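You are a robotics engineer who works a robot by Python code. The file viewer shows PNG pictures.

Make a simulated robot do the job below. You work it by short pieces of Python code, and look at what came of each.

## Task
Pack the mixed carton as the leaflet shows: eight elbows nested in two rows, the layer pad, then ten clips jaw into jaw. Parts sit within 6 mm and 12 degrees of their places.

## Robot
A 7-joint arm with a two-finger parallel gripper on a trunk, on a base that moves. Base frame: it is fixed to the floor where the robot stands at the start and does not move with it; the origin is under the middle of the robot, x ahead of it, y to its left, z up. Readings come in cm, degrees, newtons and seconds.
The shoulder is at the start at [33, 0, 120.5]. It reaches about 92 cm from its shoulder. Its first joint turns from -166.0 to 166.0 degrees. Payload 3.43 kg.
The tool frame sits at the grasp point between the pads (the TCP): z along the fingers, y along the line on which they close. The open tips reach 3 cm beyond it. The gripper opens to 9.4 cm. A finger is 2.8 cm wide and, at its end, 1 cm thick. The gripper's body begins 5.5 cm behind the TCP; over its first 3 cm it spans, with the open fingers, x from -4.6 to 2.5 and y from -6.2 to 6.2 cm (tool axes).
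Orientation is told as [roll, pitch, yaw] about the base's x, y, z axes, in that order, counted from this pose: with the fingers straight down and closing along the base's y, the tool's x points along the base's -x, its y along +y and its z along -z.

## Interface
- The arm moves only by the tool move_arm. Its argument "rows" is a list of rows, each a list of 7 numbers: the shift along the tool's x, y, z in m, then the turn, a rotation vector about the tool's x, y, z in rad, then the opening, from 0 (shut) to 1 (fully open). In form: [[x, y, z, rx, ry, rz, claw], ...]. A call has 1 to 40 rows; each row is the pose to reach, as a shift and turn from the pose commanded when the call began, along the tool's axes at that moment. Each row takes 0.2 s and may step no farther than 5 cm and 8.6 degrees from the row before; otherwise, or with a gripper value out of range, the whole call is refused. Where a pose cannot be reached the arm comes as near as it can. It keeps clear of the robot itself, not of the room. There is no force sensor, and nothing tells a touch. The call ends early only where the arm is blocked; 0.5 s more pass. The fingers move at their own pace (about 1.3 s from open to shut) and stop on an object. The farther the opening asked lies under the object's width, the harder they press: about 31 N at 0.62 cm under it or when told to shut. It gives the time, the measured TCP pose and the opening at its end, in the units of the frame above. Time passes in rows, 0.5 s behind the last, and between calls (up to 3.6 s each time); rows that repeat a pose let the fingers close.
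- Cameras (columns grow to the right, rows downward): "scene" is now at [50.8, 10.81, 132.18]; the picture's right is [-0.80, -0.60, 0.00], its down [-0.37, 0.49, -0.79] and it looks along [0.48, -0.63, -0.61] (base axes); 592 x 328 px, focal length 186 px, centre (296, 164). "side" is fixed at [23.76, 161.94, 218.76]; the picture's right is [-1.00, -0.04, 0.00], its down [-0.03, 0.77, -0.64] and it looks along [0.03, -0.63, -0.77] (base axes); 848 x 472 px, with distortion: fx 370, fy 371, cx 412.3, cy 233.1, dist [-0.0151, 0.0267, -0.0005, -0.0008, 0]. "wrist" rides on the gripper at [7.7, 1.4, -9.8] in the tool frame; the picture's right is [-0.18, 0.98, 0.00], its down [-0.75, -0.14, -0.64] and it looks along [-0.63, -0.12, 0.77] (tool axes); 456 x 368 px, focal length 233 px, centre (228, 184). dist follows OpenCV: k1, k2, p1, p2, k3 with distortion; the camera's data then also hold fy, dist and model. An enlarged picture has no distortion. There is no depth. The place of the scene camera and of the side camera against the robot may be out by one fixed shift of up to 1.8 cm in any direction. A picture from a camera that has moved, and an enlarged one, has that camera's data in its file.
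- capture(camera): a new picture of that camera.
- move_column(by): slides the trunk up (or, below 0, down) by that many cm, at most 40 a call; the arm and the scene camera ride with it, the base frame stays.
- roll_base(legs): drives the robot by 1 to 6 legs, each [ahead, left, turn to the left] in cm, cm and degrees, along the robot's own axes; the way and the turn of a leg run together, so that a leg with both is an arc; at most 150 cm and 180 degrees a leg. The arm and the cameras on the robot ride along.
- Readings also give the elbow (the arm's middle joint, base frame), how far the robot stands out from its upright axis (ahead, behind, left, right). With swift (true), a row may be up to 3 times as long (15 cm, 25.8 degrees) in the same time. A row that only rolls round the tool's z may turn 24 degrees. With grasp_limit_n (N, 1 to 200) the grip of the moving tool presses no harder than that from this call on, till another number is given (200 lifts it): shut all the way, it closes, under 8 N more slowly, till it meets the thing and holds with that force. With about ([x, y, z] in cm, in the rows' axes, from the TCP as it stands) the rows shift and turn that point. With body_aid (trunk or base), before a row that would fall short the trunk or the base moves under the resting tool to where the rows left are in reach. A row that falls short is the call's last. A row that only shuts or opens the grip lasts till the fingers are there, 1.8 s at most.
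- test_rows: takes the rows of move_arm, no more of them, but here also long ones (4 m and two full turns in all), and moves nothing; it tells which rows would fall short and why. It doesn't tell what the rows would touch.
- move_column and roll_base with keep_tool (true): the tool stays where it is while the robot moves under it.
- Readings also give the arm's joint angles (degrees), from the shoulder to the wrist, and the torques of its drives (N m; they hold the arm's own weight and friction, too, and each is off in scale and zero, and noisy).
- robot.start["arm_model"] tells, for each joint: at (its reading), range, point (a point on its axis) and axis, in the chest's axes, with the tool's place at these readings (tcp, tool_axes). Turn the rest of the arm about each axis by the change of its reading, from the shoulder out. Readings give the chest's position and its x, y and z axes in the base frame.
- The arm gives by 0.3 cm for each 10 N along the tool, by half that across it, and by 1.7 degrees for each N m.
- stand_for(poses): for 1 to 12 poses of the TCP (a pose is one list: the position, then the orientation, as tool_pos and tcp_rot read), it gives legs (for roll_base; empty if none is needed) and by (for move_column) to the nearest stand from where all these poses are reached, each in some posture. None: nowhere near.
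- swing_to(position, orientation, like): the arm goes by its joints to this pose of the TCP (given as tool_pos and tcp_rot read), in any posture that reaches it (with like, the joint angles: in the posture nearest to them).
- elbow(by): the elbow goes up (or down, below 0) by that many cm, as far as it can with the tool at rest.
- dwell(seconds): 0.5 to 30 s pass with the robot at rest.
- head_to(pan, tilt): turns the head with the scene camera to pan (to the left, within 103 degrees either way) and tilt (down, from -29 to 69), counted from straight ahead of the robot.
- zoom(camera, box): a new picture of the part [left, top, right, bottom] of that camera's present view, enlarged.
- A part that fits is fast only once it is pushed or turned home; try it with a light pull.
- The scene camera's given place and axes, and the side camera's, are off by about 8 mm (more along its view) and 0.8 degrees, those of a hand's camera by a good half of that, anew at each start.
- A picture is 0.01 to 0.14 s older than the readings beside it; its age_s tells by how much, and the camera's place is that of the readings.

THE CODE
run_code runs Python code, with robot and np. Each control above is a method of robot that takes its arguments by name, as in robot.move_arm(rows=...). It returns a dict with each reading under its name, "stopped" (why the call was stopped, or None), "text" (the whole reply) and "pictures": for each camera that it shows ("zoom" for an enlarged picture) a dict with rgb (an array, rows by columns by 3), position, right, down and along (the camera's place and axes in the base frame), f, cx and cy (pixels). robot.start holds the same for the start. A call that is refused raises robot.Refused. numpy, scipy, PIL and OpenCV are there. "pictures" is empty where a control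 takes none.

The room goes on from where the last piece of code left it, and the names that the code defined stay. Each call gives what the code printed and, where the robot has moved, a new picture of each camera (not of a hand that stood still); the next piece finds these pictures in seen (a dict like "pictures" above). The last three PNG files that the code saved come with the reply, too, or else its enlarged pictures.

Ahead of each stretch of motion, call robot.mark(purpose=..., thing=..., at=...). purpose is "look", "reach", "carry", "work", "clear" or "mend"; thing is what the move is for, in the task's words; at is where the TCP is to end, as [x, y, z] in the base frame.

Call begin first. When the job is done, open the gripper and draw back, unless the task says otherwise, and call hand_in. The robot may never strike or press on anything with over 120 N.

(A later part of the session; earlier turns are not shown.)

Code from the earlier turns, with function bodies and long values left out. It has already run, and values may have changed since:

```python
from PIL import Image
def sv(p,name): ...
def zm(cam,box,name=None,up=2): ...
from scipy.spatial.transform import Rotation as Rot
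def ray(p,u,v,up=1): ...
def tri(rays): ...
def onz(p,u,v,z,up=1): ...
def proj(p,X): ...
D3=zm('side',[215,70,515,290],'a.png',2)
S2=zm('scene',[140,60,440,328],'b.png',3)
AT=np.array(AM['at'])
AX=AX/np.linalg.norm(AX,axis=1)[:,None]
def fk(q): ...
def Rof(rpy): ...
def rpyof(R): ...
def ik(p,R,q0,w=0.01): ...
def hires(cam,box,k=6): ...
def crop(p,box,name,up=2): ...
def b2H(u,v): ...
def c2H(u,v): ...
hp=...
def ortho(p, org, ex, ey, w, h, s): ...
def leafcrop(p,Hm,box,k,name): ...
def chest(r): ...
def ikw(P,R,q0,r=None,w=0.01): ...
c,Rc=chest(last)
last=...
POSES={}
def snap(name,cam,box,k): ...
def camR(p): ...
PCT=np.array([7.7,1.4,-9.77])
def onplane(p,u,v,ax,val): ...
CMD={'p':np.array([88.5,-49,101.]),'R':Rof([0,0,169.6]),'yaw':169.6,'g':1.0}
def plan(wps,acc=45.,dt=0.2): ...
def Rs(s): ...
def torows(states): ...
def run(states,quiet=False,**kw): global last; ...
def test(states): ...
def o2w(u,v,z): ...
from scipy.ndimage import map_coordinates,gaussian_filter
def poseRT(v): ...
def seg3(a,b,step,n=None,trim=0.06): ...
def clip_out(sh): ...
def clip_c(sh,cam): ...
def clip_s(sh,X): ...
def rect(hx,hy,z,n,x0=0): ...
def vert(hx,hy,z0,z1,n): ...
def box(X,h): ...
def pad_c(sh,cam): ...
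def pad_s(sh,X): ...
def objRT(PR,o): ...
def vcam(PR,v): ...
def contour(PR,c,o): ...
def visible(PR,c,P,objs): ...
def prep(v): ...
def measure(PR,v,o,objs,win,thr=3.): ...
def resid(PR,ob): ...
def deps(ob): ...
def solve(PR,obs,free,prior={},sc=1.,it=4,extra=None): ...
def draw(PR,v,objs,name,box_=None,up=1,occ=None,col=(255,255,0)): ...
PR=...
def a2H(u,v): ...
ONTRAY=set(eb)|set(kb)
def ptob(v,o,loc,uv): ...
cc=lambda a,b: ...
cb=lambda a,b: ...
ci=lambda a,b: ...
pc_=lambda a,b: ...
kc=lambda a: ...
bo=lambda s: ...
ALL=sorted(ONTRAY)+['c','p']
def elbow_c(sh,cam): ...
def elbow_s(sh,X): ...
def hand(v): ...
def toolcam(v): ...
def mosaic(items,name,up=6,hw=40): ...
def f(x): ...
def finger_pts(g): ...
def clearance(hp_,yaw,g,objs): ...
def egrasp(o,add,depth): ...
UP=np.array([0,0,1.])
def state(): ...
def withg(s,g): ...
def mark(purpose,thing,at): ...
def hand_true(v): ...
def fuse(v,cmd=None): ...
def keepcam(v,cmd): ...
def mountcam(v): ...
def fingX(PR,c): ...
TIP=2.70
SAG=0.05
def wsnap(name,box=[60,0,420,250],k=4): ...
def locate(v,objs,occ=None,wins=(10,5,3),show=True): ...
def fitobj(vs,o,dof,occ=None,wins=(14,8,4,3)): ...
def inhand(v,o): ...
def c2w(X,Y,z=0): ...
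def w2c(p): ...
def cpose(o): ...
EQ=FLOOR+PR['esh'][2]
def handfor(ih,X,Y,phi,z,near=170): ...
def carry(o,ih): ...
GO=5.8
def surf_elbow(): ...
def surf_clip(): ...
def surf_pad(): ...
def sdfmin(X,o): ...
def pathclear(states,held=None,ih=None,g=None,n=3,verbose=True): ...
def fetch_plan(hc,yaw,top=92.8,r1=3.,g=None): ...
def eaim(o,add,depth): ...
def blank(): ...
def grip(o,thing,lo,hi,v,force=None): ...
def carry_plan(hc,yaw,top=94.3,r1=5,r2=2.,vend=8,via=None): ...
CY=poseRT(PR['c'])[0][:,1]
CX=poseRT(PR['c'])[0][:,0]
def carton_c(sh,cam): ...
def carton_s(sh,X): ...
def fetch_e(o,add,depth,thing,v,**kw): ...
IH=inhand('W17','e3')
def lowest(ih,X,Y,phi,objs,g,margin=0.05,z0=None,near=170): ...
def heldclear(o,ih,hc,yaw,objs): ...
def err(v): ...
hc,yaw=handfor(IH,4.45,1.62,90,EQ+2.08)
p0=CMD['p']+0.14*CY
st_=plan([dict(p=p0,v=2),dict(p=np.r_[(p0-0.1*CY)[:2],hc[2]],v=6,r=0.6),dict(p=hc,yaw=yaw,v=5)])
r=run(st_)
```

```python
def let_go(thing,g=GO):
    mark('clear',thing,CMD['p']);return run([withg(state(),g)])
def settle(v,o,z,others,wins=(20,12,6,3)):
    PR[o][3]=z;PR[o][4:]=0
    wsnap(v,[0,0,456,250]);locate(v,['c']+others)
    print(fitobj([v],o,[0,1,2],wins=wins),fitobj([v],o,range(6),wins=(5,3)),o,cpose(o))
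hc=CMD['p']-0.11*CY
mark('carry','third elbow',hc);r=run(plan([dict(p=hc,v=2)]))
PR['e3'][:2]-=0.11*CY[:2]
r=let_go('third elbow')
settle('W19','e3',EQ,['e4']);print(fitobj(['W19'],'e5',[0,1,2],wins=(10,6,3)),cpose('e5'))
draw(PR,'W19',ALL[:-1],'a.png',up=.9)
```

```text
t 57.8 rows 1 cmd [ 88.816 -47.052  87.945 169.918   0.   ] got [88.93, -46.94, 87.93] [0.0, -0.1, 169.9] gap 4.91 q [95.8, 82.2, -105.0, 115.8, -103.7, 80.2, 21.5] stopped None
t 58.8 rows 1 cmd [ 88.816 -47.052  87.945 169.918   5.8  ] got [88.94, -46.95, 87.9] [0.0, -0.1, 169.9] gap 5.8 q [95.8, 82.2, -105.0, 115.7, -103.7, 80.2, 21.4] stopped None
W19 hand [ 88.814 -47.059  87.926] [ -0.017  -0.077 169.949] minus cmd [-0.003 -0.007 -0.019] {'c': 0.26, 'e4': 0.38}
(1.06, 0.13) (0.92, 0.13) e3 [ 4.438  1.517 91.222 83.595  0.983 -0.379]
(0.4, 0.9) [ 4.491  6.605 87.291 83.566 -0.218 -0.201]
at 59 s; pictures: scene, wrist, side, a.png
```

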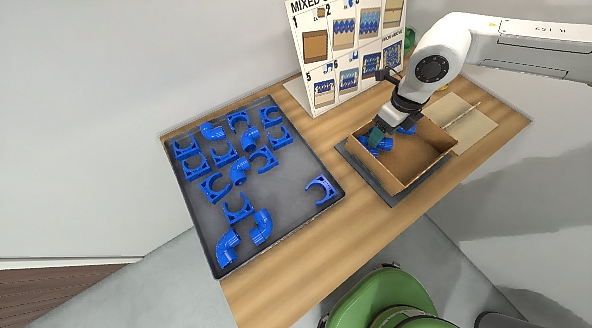

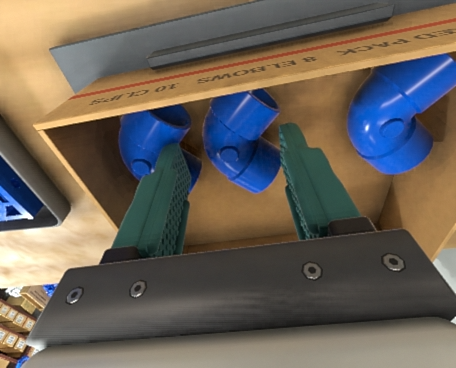

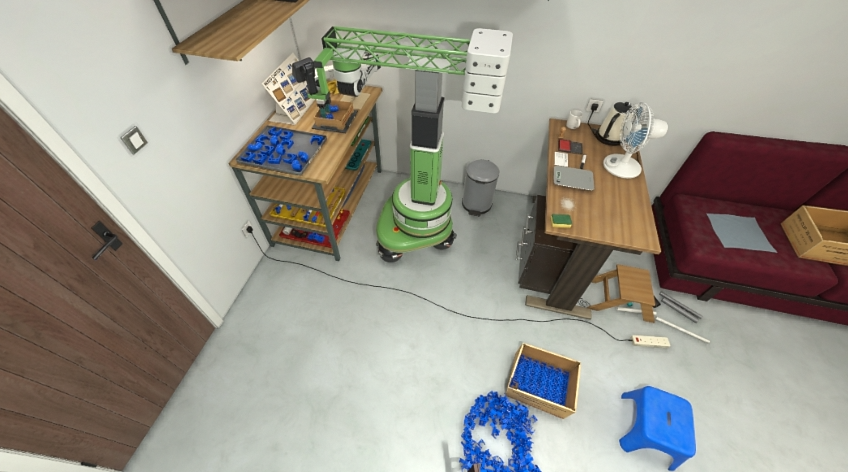

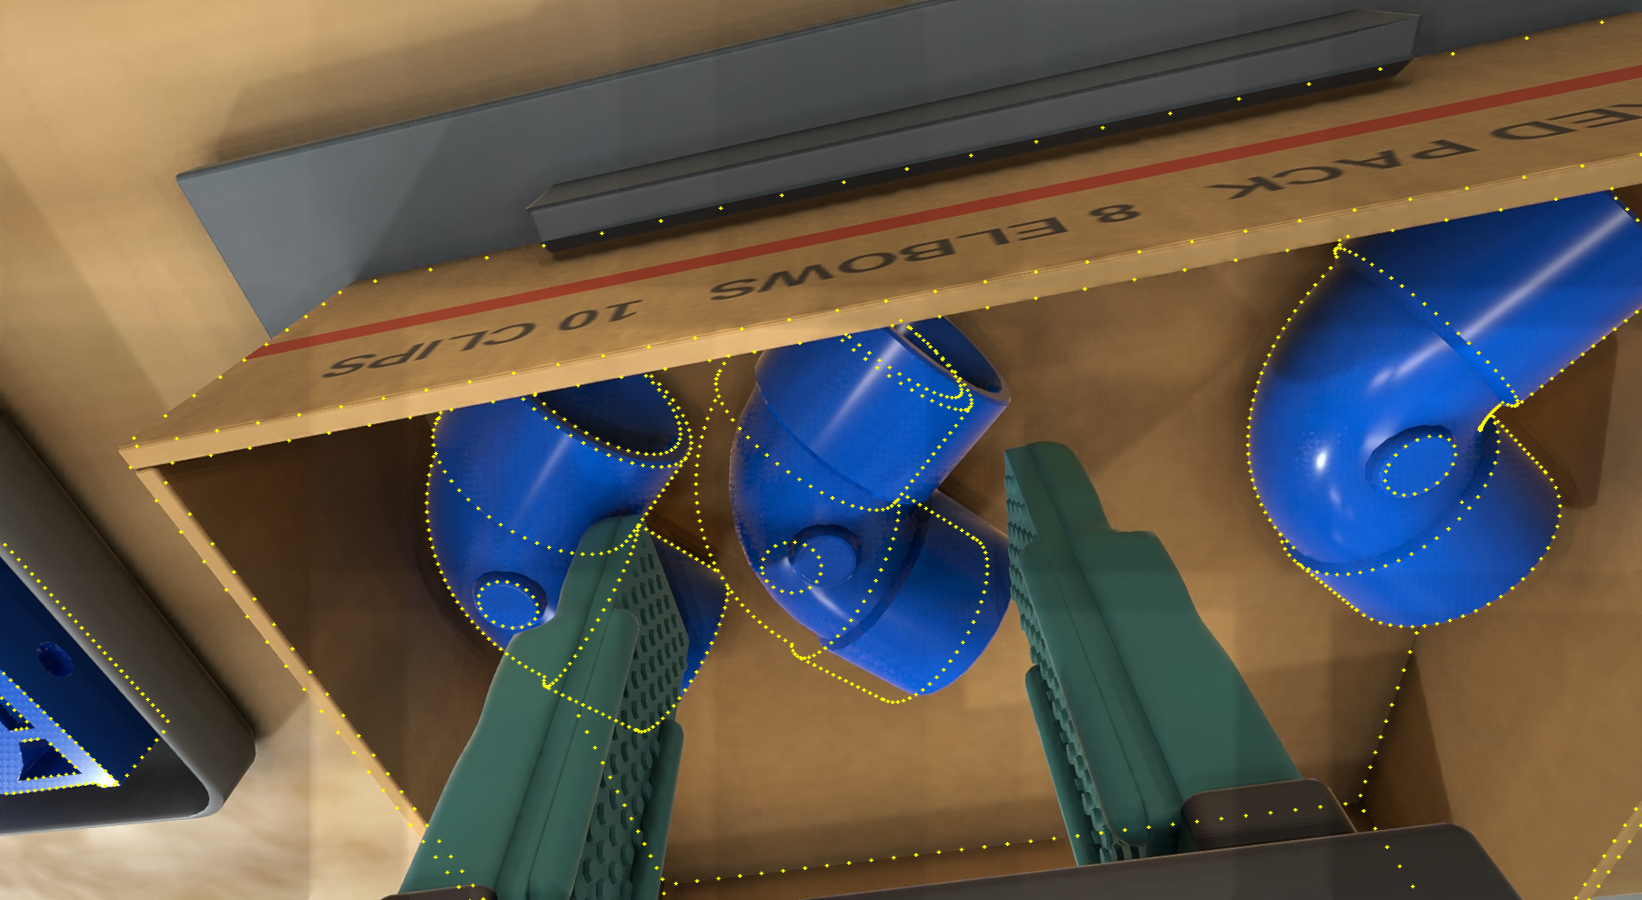

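```python
def search(v,o,dx=1.2,dyaw=12,step=0.15,ystep=3,occ=None):
    """coarse search by edge strength over x,y,yaw"""
    p=prep(v);c=vcam(PR,v)
    if 'G' not in p:
        im=gaussian_filter(p['im'],(2,2,0));gx=np.gradient(im,axis=1);gy=np.gradient(im,axis=0)
        p['G']=(gx,gy)
    gx,gy=p['G'];H,W=gx.shape[:2];base=PR[o].copy();best=(-1,None)
    for a in np.arange(-dyaw,dyaw+.1,ystep):
        PR[o]=base.copy();PR[o][2]+=a;P,T=contour(PR,c,o);ok=visible(PR,c,P,[o]+[k for k in ('c',) if k!=o]);P=P[ok][::2];T=T[ok][::2]
        t=proj(c,P+.01*T)-proj(c,P);t/=np.linalg.norm(t,axis=1)[:,None]+1e-9;n=t[:,::-1]*[1,-1]
        for x in np.arange(-dx,dx+.01,step):
            for y in np.arange(-dx,dx+.01,step):
                uv=proj(c,P+[x,y,0]).astype(int);i=uv[:,0].clip(0,W-1);j=uv[:,1].clip(0,H-1)
                g=np.linalg.norm(gx[j,i]*n[:,:1]+gy[j,i]*n[:,1:],axis=1)*(~p['bad'][j,i])
                s=np.minimum(g,5).mean()
                if s>best[0]: best=(s,base+[x,y,a,0,0,0])
    PR[o]=best[1];return round(float(best[0]),2)
PR['e3'][3]=EQ+.02;PR['e3'][4:]=0
print(search('W19','e3'),fitobj(['W19'],'e3',[0,1,2],wins=(10,5,3)),fitobj(['W19'],'e3',range(6),wins=(5,3)),cpose('e3'))
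print(w2c(hand_true('W19')[1]))
# nudge: lean the hand about the far finger's tip so that the crook-side finger dips to the elbow's middle
def leaned(Ytip,ztip,X,ang,g,side):
    """state with the inner tip edge of the finger on carton side 'side' (+1 left) at Ytip,ztip; ang>0 leans so that this finger is the lower"""
    tilt=CX*ang*(-side);s=np.r_[0,0,0,169.68,g,tilt];R=Rs(s)
    s[:3]=c2w(X,Ytip,ztip)-R@np.array([0,-side*g/2,TIP])+SAG*UP;return s
O=cpose('e3')
s1=leaned(O[1]-1.34-0.4,EQ-0.1,O[0],21,GO,-1);s2=leaned(cpose('e5')[1]-4.97-1.34,EQ-0.1,4.47,21,GO,-1)
def wp(s,**k): return dict(p=s[:3],yaw=s[3],tilt=s[5:8],**k)
sm=leaned(O[1]-1.34-0.4,EQ+1.55,O[0],3,GO,-1)
st1=plan([wp(sm,v=5,r=0.3),wp(s1,v=6)]);print(len(st1));pathclear(st1)
R=Rs(s2);F=finger_pts(GO)@R.T+s2[:3]-SAG*UP;n=len(F)//2
print('at the end',[sdfmin(F[:n],o) for o in ('e3','e5','e4')],[sdfmin(F[n:],o) for o in ('e3','e5')],F[:n,2].min(),F[n:,2].min())
test(st1+[s2]);blank()
```

```text
4.21 (0.45, 0.91) (0.4, 0.9) [ 4.447  0.903 89.944 83.576 -0.17  -0.17 ]
[ 4.459  2.697 -0.121]
4
clear {'f:e5': (0.08, 0), 'f:e3': (0.28, 3), 'f:c': (1.43, 3), 'f:e4': (2.1, 3)}
at the end [-0.118448667128495, 3.3693211193587786, 3.126972136025551] [1.7434019789978563, 0.5389017589807416] 83.0731977856297 85.5280182191629
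5 every row is in reach
at 59 s; pictures: scene, wrist, side, a.png
```

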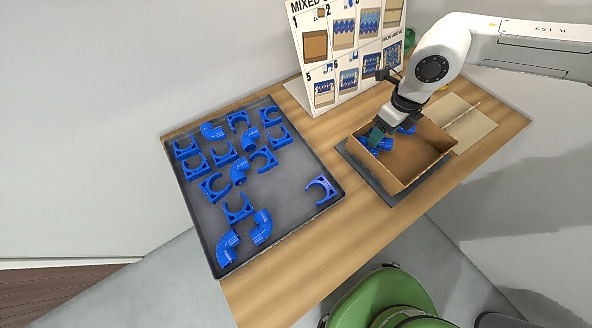

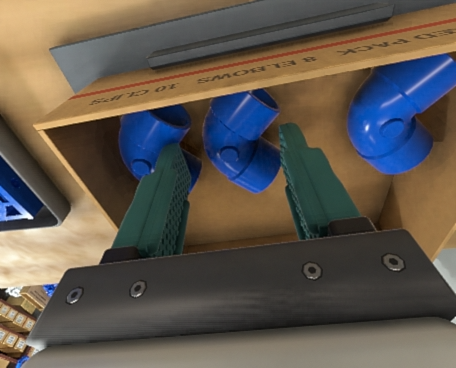

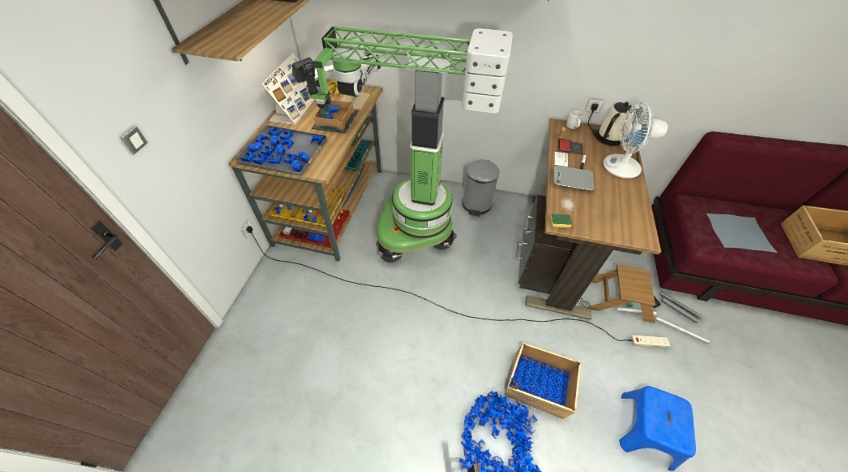

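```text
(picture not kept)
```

```python
s1=leaned(O[1]-1.34-0.35,EQ-0.1,O[0],19,GO,-1);s2=leaned(cpose('e5')[1]-4.97-1.34,EQ-0.1,4.47,19,GO,-1)
st_=plan([wp(sm,v=5,r=0.3),wp(s1,v=6,r=0.15),wp(s2,v=2.5)],dt=0.13);print(len(st_))
mark('work','third elbow',s2[:3])
r=run(st_);print(r['joint torques'])
PR['e3'][:2]+=0.7*CY[:2]
wsnap('W20',[0,0,456,250]);locate('W20',['c','e4'])
print(fitobj(['W20'],'e3',[0,1,2],wins=(16,10,6,3)),cpose('e3'));print(fitobj(['W20'],'e5',[0,1,2],wins=(10,6,3)),cpose('e5'))
draw(PR,'W20',ALL[:-1],'a.png',up=.9)
```

```text
9
t 61.1 rows 9 cmd [ 88.728 -47.591  86.997 169.68    5.8  ] got [88.77, -47.69, 87.04] [-18.7, 0.0, 169.7] gap 5.8 q [101.1, 75.4, -103.9, 104.8, -88.9, 79.2, 3.3] stopped None
[0.36, 16.82, 9.8, 2.14, 0.9, -0.3, 0.1]
W20 hand [ 88.737 -47.595  86.989] [-18.797  -0.11  169.644] minus cmd [ 0.009 -0.003 -0.007] {'c': 0.37, 'e4': 0.69}
(0.59, 0.81) [ 4.475  1.603 89.43  83.576 -0.17  -0.17 ]
(0.4, 0.86) [ 4.48   6.577 87.555 83.566 -0.218 -0.201]
at 61 s; pictures: scene, wrist, side, a.png
```

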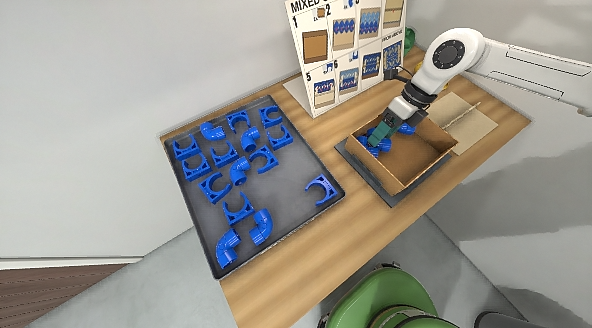

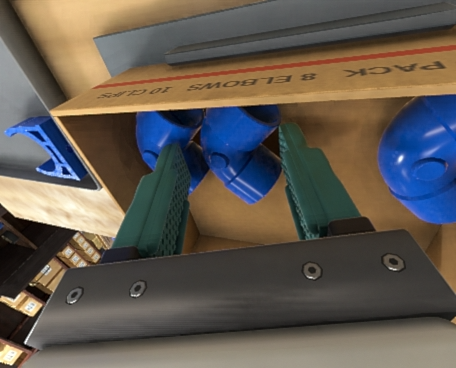

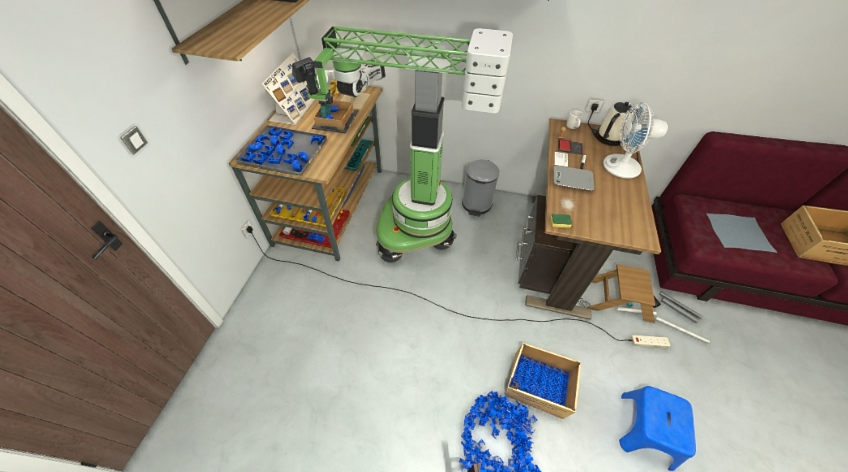

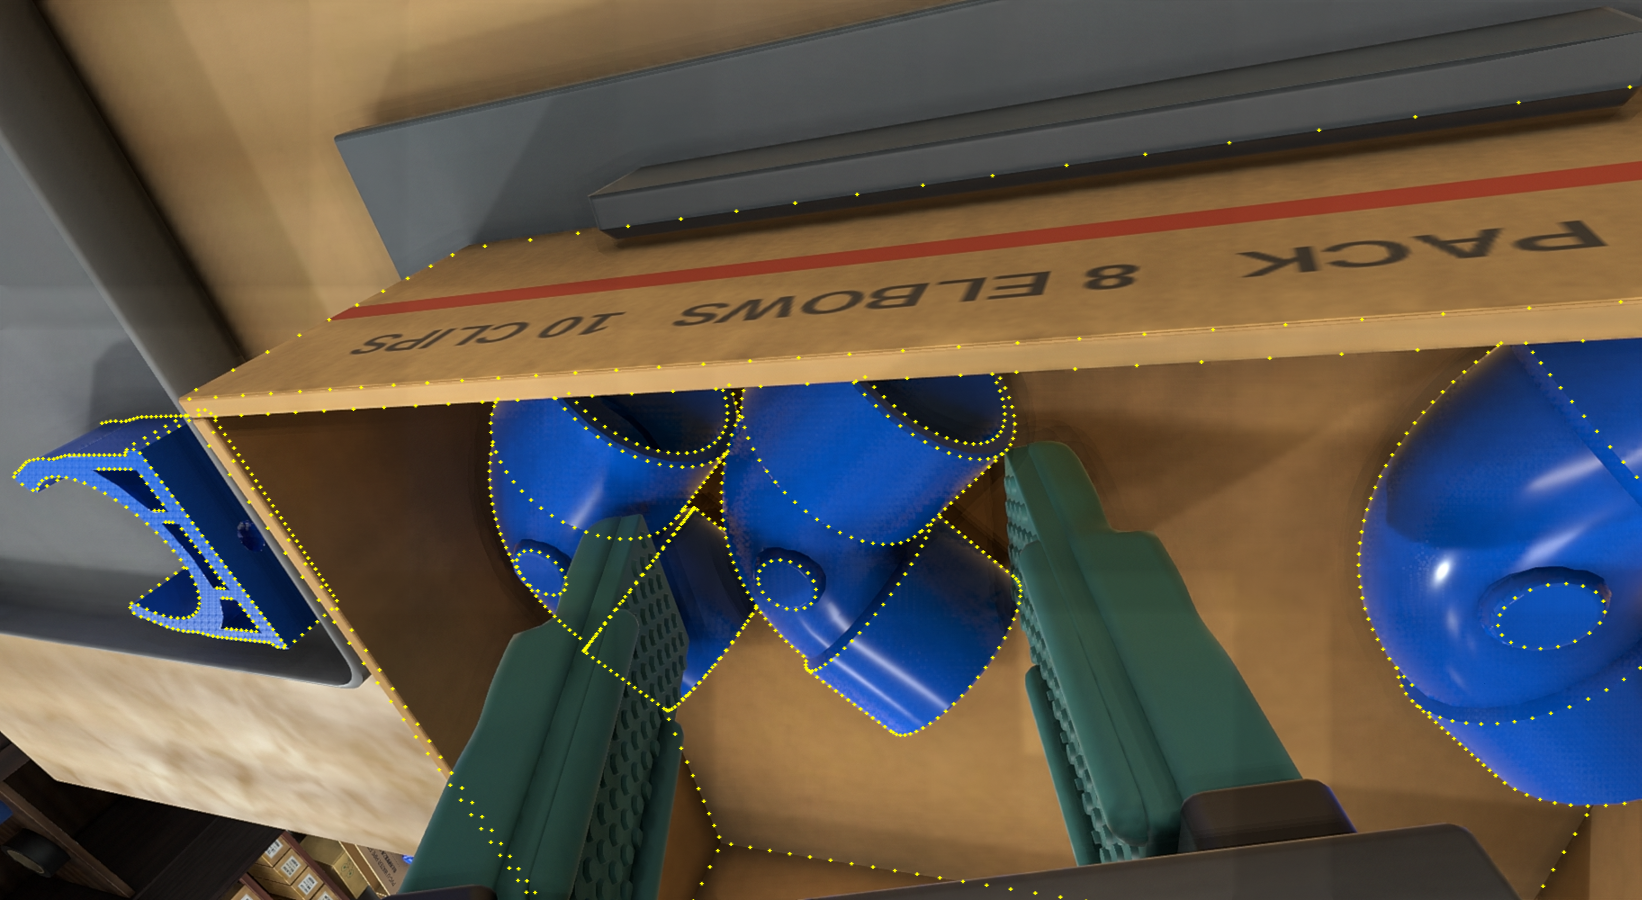

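```python
c1=vcam(PR,'H1')
A=onz(c1,*a2H(0,1312),0);B=onz(c1,*a2H(332,1115),0);print('wall foot',A,B)
C=onz(c1,*a2H(68,412),80.35);D=onz(c1,*a2H(930,8),80.35);print('bench back',C,D)
d=(D-C)/np.linalg.norm(D-C);nb=np.array([-d[1],d[0],0]);print(nb,(A-C)@nb,(B-C)@nb)
for o,add in (('e8',90),('e7',270),('e6',270),('e1',270),('e2',270)):
    h,yaw=eaim(o,add,0.42);cam=h+Rof([0,0,yaw])@PCT
    pc=Rc.T@(h-c);az=np.degrees(np.arctan2(pc[1],pc[0]));q,e=ikw(h,Rof([0,0,yaw]),[-az+50,78,-100,90,-105,82,(az+90-yaw+170+180)%360-180])
    pts=chest(last)[0]+fk(q)[2]@Rc.T
    print(o,h,yaw,'to bench back: hand',(C-h)@nb,'camera',(C-cam)@nb,'wrist',(C-pts[5])@nb,'J5 axis pt',(C-(pts[5]-6.46*Rc@(Rot.from_matrix(np.eye(3)).apply(np.zeros(3)))))@nb,q,e)
# leaflet top-left corner: plane of the leaflet from its foot and slope
print('leaflet foot',onz(c1,*hp['leaf_bl'],80.4),onz(c1,*hp['leaf_br'],80.4))
S2c=dict(S2);print(tri([ray(S2,712,102,3),ray(D3,402,57,2)]))
blank()
```

```text
wall foot [152.253  52.872   0.   ] [146.232  26.043   0.   ]
bench back [138.915  -3.64   80.35 ] [130.909 -42.713  80.35 ]
[ 0.98  -0.201  0.   ] 1.723653793799116 1.2105806277898972
e8 [126.38  -15.844  84.924] 205.08299923491745 to bench back: hand 9.829899177613107 camera 2.817224213839114 wrist 9.834929297061603 J5 axis pt 9.834929297061603 [ 15.318  76.846 -93.983  51.297 -97.929  78.749   1.333] 0.000538804107508762
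e7 [116.584 -22.185  84.924] 298.8905784964536 to bench back: hand 18.154360289628425 camera 22.086908340781953 wrist 18.169707882513883 J5 axis pt 18.169707882513883 [  35.314   77.895  -99.839   80.683 -100.579   78.532  -82.215] 0.000248727590381916
e6 [110.654 -13.558  84.924] 303.1455968824883 to bench back: hand 25.69458221777269 camera 30.118334573367946 wrist 25.710612482340903 J5 axis pt 25.710612482340903 [  30.523   78.84  -102.953   93.4   -102.176   77.994  -68.517] 0.00018729909943027116
e1 [97.449  0.216 84.924] 308.1749364913006 to bench back: hand 41.39569325216097 camera 46.36838790006227 wrist 41.41023209183706 J5 axis pt 41.41023209183706 [  13.235   80.553 -107.597  109.377 -105.108   76.891  -39.626] 0.00014502262965021543
e2 [95.338 -8.212 84.924] 123.03324097051578 to bench back: hand 41.77287781022143 camera 37.3617941156596 wrist 41.77872027936597 J5 axis pt 41.77872027936597 [  27.503   81.91  -111.235  119.828 -108.036   76.054  142.229] 0.00014004348462441903
leaflet foot [109.16  -42.436  80.4  ] [100.172 -83.897  80.4  ]
(array([120.189, -41.226, 107.765]), [np.float64(1.2372593403171777), np.float64(1.2372593403171663)])
at 61 s; pictures: a.png
```

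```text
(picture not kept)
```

```python
for v,p in POSES.items():
    if v[0]=='W' and 'stands out' in p['r']:
        q=p['r'];x,y,hd_=q['robot x, y, heading'];f_=Rc[:,0][:2]
        a=(np.array(q['tool_pos'][:2])-[x,y])@f_
        _,Rt,pts=fk(np.array(q['joint angles']));j=q['joint angles']
        R=np.eye(3)
        for i in range(5): R=R@Rot.from_rotvec(AX[i]*np.radians(j[i]-AT[i])).as_matrix()
        a6=-(R@AX[5])
        print(v,'ahead of tcp',round(q['stands out'][0]-a,1),'cam dir',round(np.degrees(np.arctan2(*(Rt@PCT)[1::-1])),0),'j6 dir',round(np.degrees(np.arctan2(a6[1],a6[0])),0),q['stands out'])
blank()
```

```text
W1 ahead of tcp 10.4 cam dir -10.0 j6 dir -71.0 [72.2, 45.0, 33.6, 43.7]
W2 ahead of tcp 10.6 cam dir -57.0 j6 dir -17.0 [79.0, 45.0, 33.6, 33.7]
W3 ahead of tcp 10.2 cam dir -66.0 j6 dir -20.0 [78.8, 45.1, 33.6, 33.7]
W4 ahead of tcp 10.7 cam dir -62.0 j6 dir -18.0 [79.2, 45.0, 33.6, 33.7]
W5 ahead of tcp 10.7 cam dir -60.0 j6 dir -18.0 [78.6, 45.0, 33.6, 33.7]
W6 ahead of tcp 10.9 cam dir -59.0 j6 dir -17.0 [78.6, 45.0, 33.6, 33.7]
W7 ahead of tcp 10.4 cam dir -10.0 j6 dir -83.0 [72.1, 45.0, 33.6, 44.9]
W8 ahead of tcp 10.5 cam dir -10.0 j6 dir -84.0 [72.2, 45.0, 33.6, 45.0]
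W9 ahead of tcp 10.3 cam dir -68.0 j6 dir -34.0 [80.1, 45.0, 33.6, 36.1]
W10 ahead of tcp 10.3 cam dir -68.0 j6 dir -34.0 [80.2, 45.0, 33.6, 36.1]
W11 ahead of tcp 10.4 cam dir -10.0 j6 dir -71.0 [72.1, 45.0, 33.6, 43.8]
W12 ahead of tcp 10.3 cam dir -10.0 j6 dir -75.0 [72.1, 45.0, 33.6, 43.6]
W13 ahead of tcp 10.5 cam dir -10.0 j6 dir -62.0 [72.1, 45.0, 33.6, 44.0]
W14 ahead of tcp 10.7 cam dir 26.0 j6 dir -7.0 [70.9, 45.0, 33.6, 33.7]
W15 ahead of tcp 10.7 cam dir 26.0 j6 dir -7.0 [70.9, 45.0, 33.6, 33.7]
W16 ahead of tcp 10.5 cam dir -9.0 j6 dir -75.0 [72.1, 45.0, 33.6, 43.5]
W17 ahead of tcp 10.5 cam dir -9.0 j6 dir -70.0 [72.2, 45.0, 33.6, 43.8]
W18 ahead of tcp 10.5 cam dir -10.0 j6 dir -68.0 [72.2, 45.0, 33.6, 44.0]
W19 ahead of tcp 10.4 cam dir -10.0 j6 dir -68.0 [72.2, 45.0, 33.6, 44.0]
W20 ahead of tcp 10.4 cam dir -30.0 j6 dir -86.0 [72.2, 45.0, 33.6, 44.0]
at 61 s; pictures: a.png
```

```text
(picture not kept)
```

```python
H6=snap('H6','scene',[20,225,215,290],5);PR['nH6']=np.zeros(6)
Image.fromarray(H6['rgb']).save('a.png')
c6=vcam(PR,'H6')
im=ortho(c6,np.array([170,110,0.]),np.array([0,-1.,0]),np.array([-1.,0,0]),100,40,14);Image.fromarray(im).save('b.png')
im=ortho(c1,np.array([145,2,80.35]),np.array([0,-1.,0]),np.array([-1.,0,0]),50,20,28);Image.fromarray(im).save('c.png')
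```

```text
at 61 s; pictures: a.png, b.png, c.png
```

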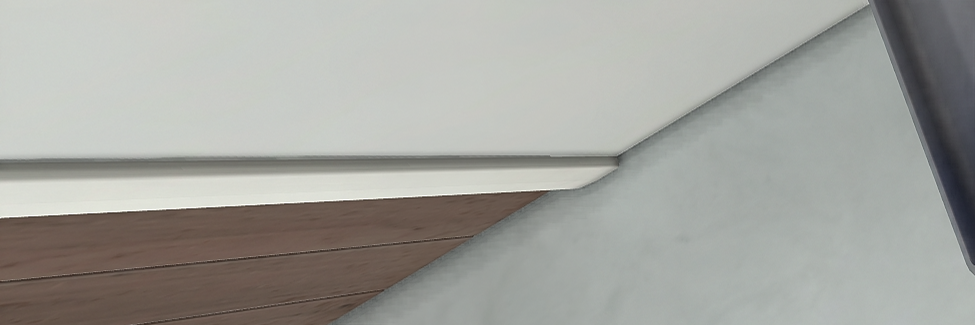

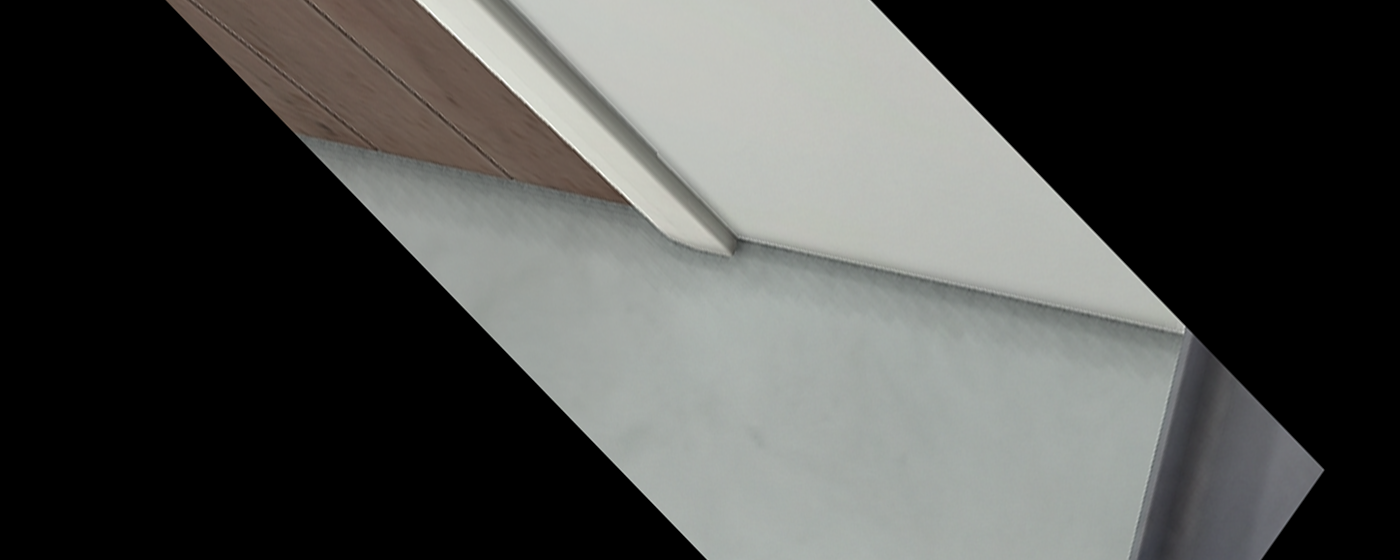

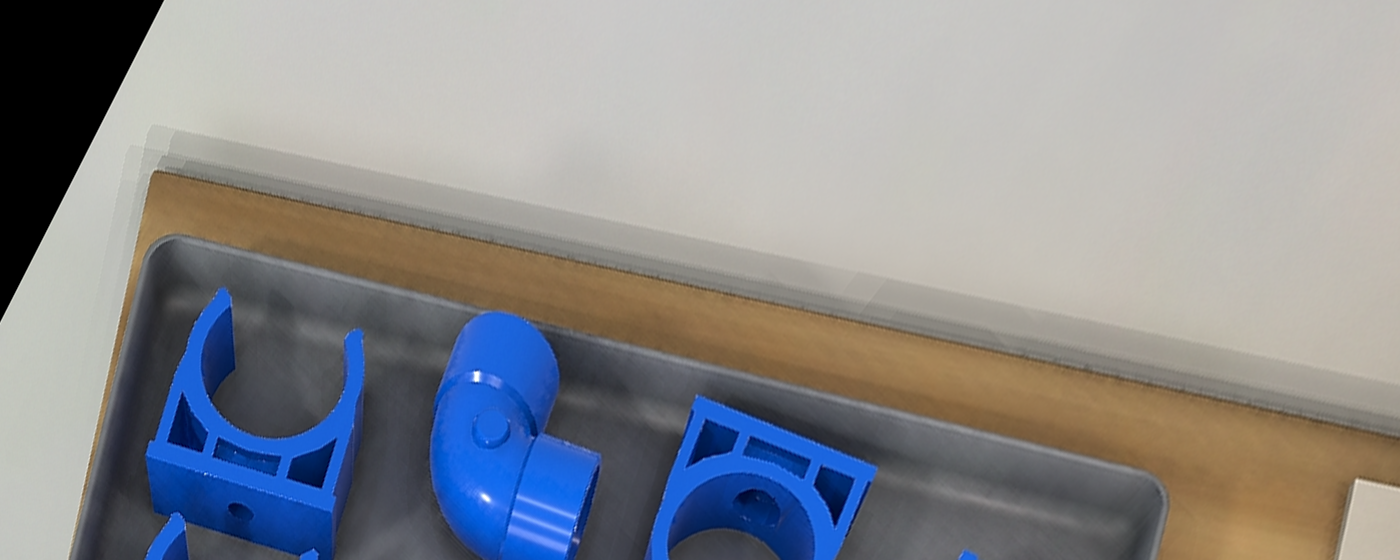

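```python
def fetch_plan(hc,yaw,top=92.8,r1=3.,back=None,tilt=np.zeros(3),g=None):
    p0=CMD['p'].copy();w=[]
    if back is not None:
        p0=p0+back;w.append(dict(p=p0+1.5*UP,v=8,r=0.8))
    w+=[dict(p=np.r_[p0[:2],top],v=16,r=r1),dict(p=np.r_[hc[:2],top],yaw=yaw,tilt=tilt,v=24,r=min(5,top-hc[2]-3.2)),dict(p=hc,v=9)]
    return plan(w)
def fetch_e(o,add,depth,thing,v,**kw):
    hc,yaw=eaim(o,add,depth);st_=fetch_plan(hc,yaw,**kw);test(st_);cl=pathclear(st_)
    assert min(x[0] for x in cl.values() if x[1]>0)>0.12
    mark('reach',thing,hc)
    r=run(st_);print(r['joint torques'],r['stands out'])
    wsnap(v,[110,40,370,250],k=3);locate(v,[k for k in ONTRAY if np.linalg.norm(PR[k][:2]-CMD['p'][:2])<16])
    t=inhand(v,o)[1];print('part in hand frame',t);blank();return t
t=fetch_e('e6',90,0.38,'fourth elbow','W21',back=-0.5*CY,top=93.5)
```

```text
17 every row is in reach
clear {'f:e3': (0.02, 0), 'f:e6': (0.32, 15), 'f:e5': (0.57, 0), 'f:k4': (0.8, 15), 'f:k7': (1.01, 15), 'f:k3': (1.01, 15)}
t 65.0 rows 17 cmd [110.654 -13.558  84.964 123.146   5.8  ] got [110.59, -13.54, 84.9] [0.0, -0.1, 123.2] gap 5.8 q [31.4, 76.8, -100.4, 93.7, -103.9, 80.7, 110.7] stopped None
[0.49, 19.05, 10.0, 1.51, 0.62, -0.34, 0.13] [87.6, 45.0, 33.6, 33.7]
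W21 hand [110.593 -13.598  84.933] [ -0.001  -0.119 123.159] minus cmd [-0.061 -0.04  -0.031] {'k3': 0.31, 'k6': 0.52, 'k4': 0.43, 'k7': 0.35, 'e6': 0.45, 'e2': 3.09, 'e7': 2.55, 'k2': 0.18}
part in hand frame [0.005 1.027 2.339]
at 65 s; pictures: scene, wrist, side, a.png
```

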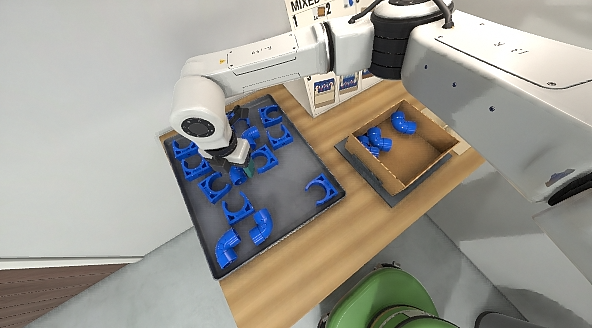

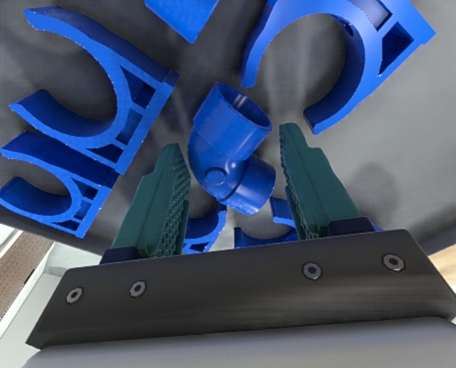

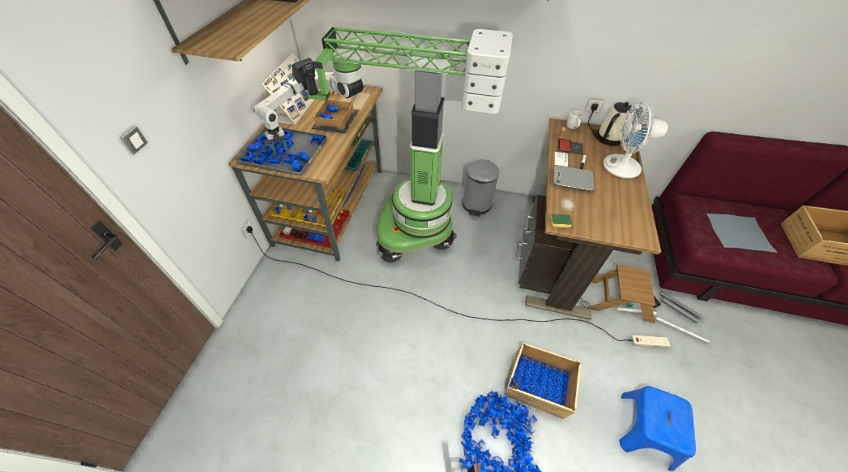

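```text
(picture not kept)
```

```python
IH=grip('e6','fourth elbow',4.7,5.1,'W22')
Y=(cpose('e3')[1]+cpose('e4')[1])/2
dz=lowest(IH,4.44,Y,90,['e3','e4'],GO,margin=-0.03);print(Y,dz)
hc,yaw=handfor(IH,4.44,Y,90,EQ+dz);hc[:2]+=[0.03,0.02]
print(heldclear('e6',IH,*handfor(IH,4.44,Y,90,EQ+.1),['e3','e4','c']))
st_=carry_plan(hc,yaw,r2=1.8,vend=8);test(st_);cl=pathclear(st_,'e6',IH,4.93)
assert min(v[0] for v in cl.values())>0.05
mark('carry','fourth elbow',hc)
r=run(st_);print(r['joint torques'])
wsnap('W23',[0,0,456,250]);carry('e6',IH);locate('W23',['c','e4','e3'])
print(fitobj(['W23'],'e6',range(6),wins=(10,6,3)),cpose('e6'),inhand('W23','e6')[1])
for o in ('e3','e4','e5'): print(fitobj(['W23'],o,[0,1,2],wins=(6,3)),cpose(o))
draw(PR,'W23',ALL[:-1],'a.png',up=.9)
```

```text
t 66.1 rows 1 cmd [110.654 -13.558  84.964 123.146   0.   ] got [110.61, -13.5, 84.87] [0.1, -0.2, 123.1] gap 4.9 q [31.3, 76.8, -100.4, 93.6, -103.9, 80.7, 110.7] stopped None
W22 hand [110.616 -13.56   84.887] [  0.042  -0.151 123.135] minus cmd [-0.038 -0.001 -0.076] {'k3': 0.36, 'k6': 0.57, 'k4': 0.33, 'k7': 0.29, 'e2': 0.69, 'e7': 0.65, 'k2': 0.21}
(0.38, 0.81)
in hand [0.005 1.148 2.318] [-90.141   0.036  -0.222]
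-3.4996903269342585 2.08
{'e3': 0.19, 'e4': 0.22, 'c': 0.1}
18 every row is in reach
clear {'f:e4': (0.13, 17), 'f:e3': (0.18, 17), 'h:c': (0.24, 15), 'h:e3': (0.6, 17), 'h:k4': (0.7, 0), 'h:e4': (0.73, 17)}
t 70.2 rows 18 cmd [ 87.912 -52.001  87.998 169.816   0.   ] got [87.83, -51.94, 87.85] [0.1, 0.2, 169.5] gap 4.89 q [98.2, 85.6, -106.7, 109.6, -100.1, 75.6, 13.0] stopped None
[0.88, 18.16, 9.69, 1.54, 0.72, -0.18, 0.17]
W23 hand [ 87.85  -52.023  87.892] [  0.074   0.195 169.6  ] minus cmd [-0.062 -0.022 -0.106] {'c': 0.33, 'e4': 0.87, 'e3': 0.9}
(0.44, 0.79) [ 4.407 -3.509 89.685 85.563 -0.372 -0.06 ] [-0.     1.147  2.331]
(0.47, 0.88) [ 4.468  1.592 89.199 83.576 -0.17  -0.17 ]
(0.3, 0.86) [ 4.412 -8.589 89.288 83.57  -0.193 -0.392]
(0.49, 0.85) [ 4.472  6.624 87.311 83.566 -0.218 -0.201]
at 70 s; pictures: scene, wrist, side, a.png
```

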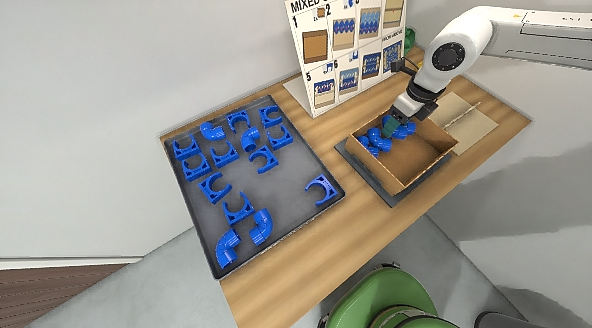

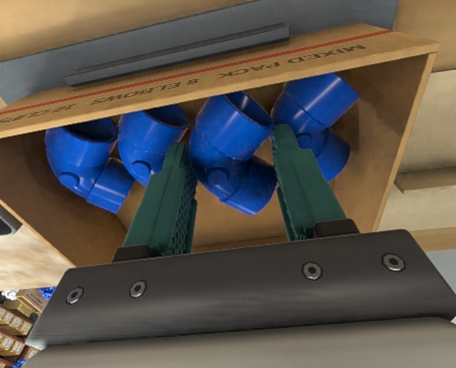

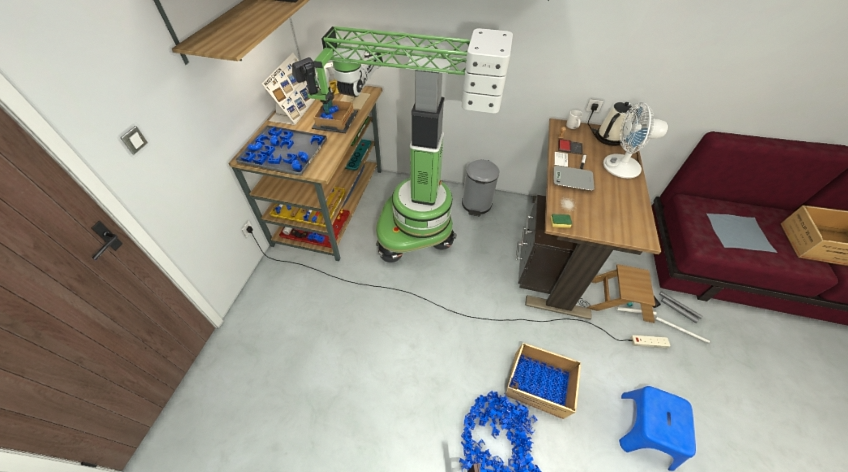

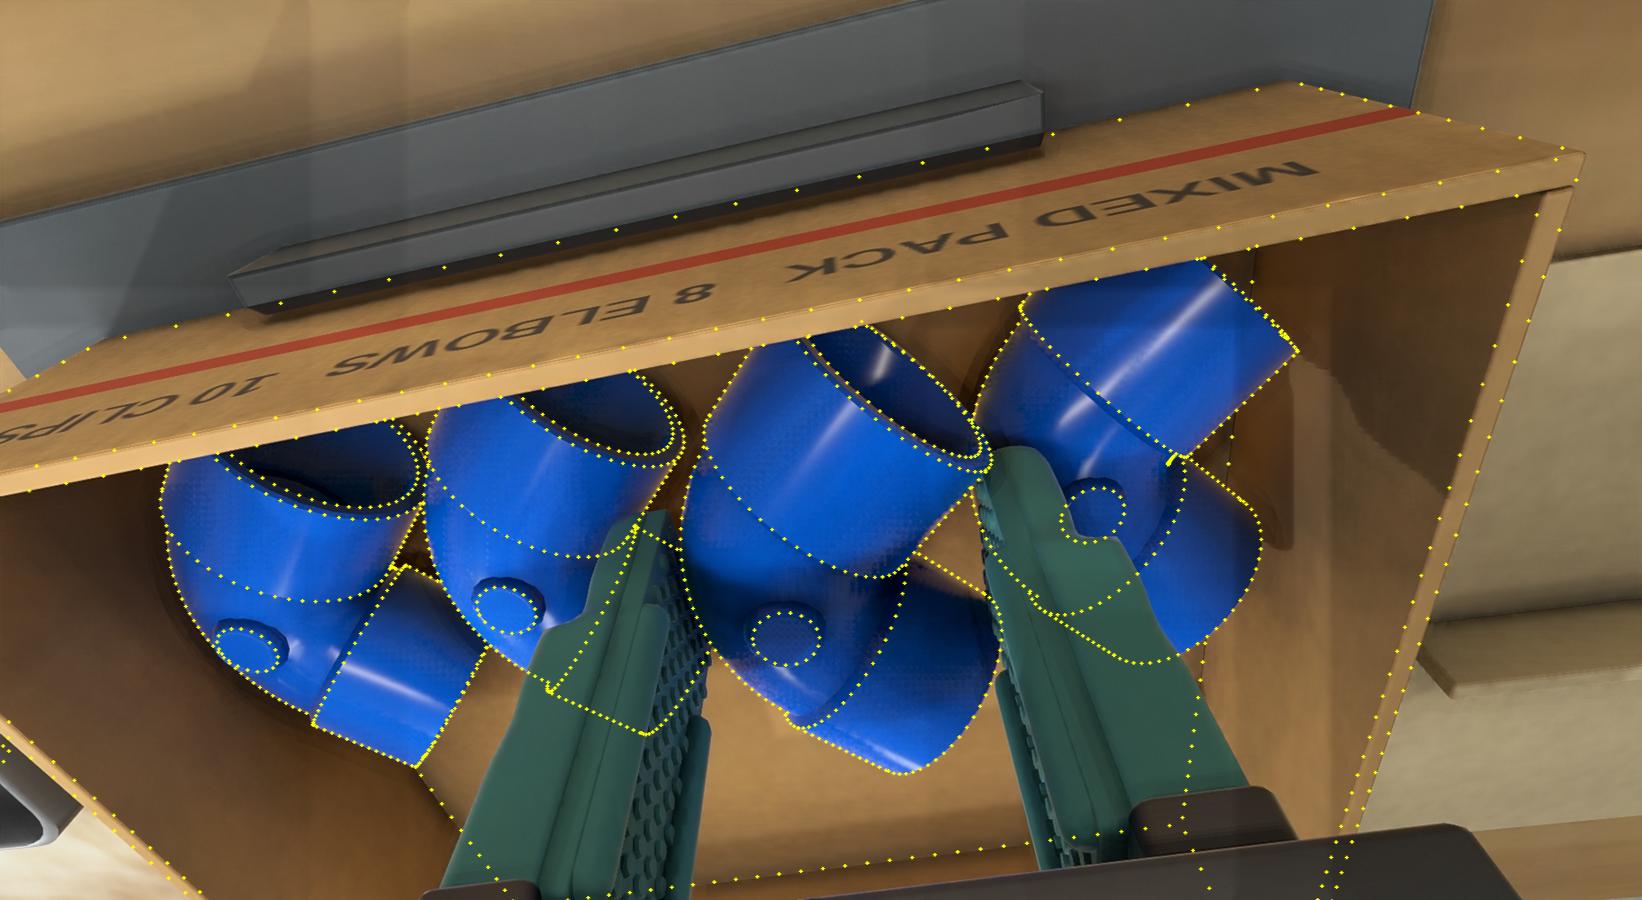

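```python
r=let_go('fourth elbow')
PR['e6'][3]=EQ+.02;PR['e6'][4:]=0
wsnap('W24',[0,0,456,250]);locate('W24',['c'])
def refit(v,objs,dx=0.6,dyaw=6):
    for o in objs:
        s=search(v,o,dx=dx,dyaw=dyaw,step=0.1,ystep=2);print(o,s,fitobj([v],o,[0,1,2],wins=(8,5,3)),cpose(o))
refit('W24',['e6','e3','e4','e5'])
draw(PR,'W24',ALL[:-1],'a.png',up=.9)
```

```text
t 70.9 rows 1 cmd [ 87.912 -52.001  87.998 169.816   5.8  ] got [87.86, -51.97, 87.89] [-0.2, -0.2, 170.0] gap 5.82 q [97.9, 85.7, -106.7, 109.1, -99.6, 75.9, 12.1] stopped None
W24 hand [ 87.865 -51.995  87.906] [ -0.182  -0.134 170.01 ] minus cmd [-0.047  0.005 -0.092] {'c': 0.65}
e6 4.45 (0.36, 0.86) [ 4.384 -4.012 90.287 83.57   0.     0.   ]
e3 3.11 (0.45, 0.85) [ 4.417  1.761 86.93  83.576 -0.17  -0.17 ]
e4 3.11 (0.39, 0.79) [ 4.398 -8.831 89.703 83.57  -0.193 -0.392]
e5 4.34 (0.32, 0.83) [ 4.54   6.607 88.173 83.566 -0.218 -0.201]
at 71 s; pictures: scene, wrist, side, a.png
```

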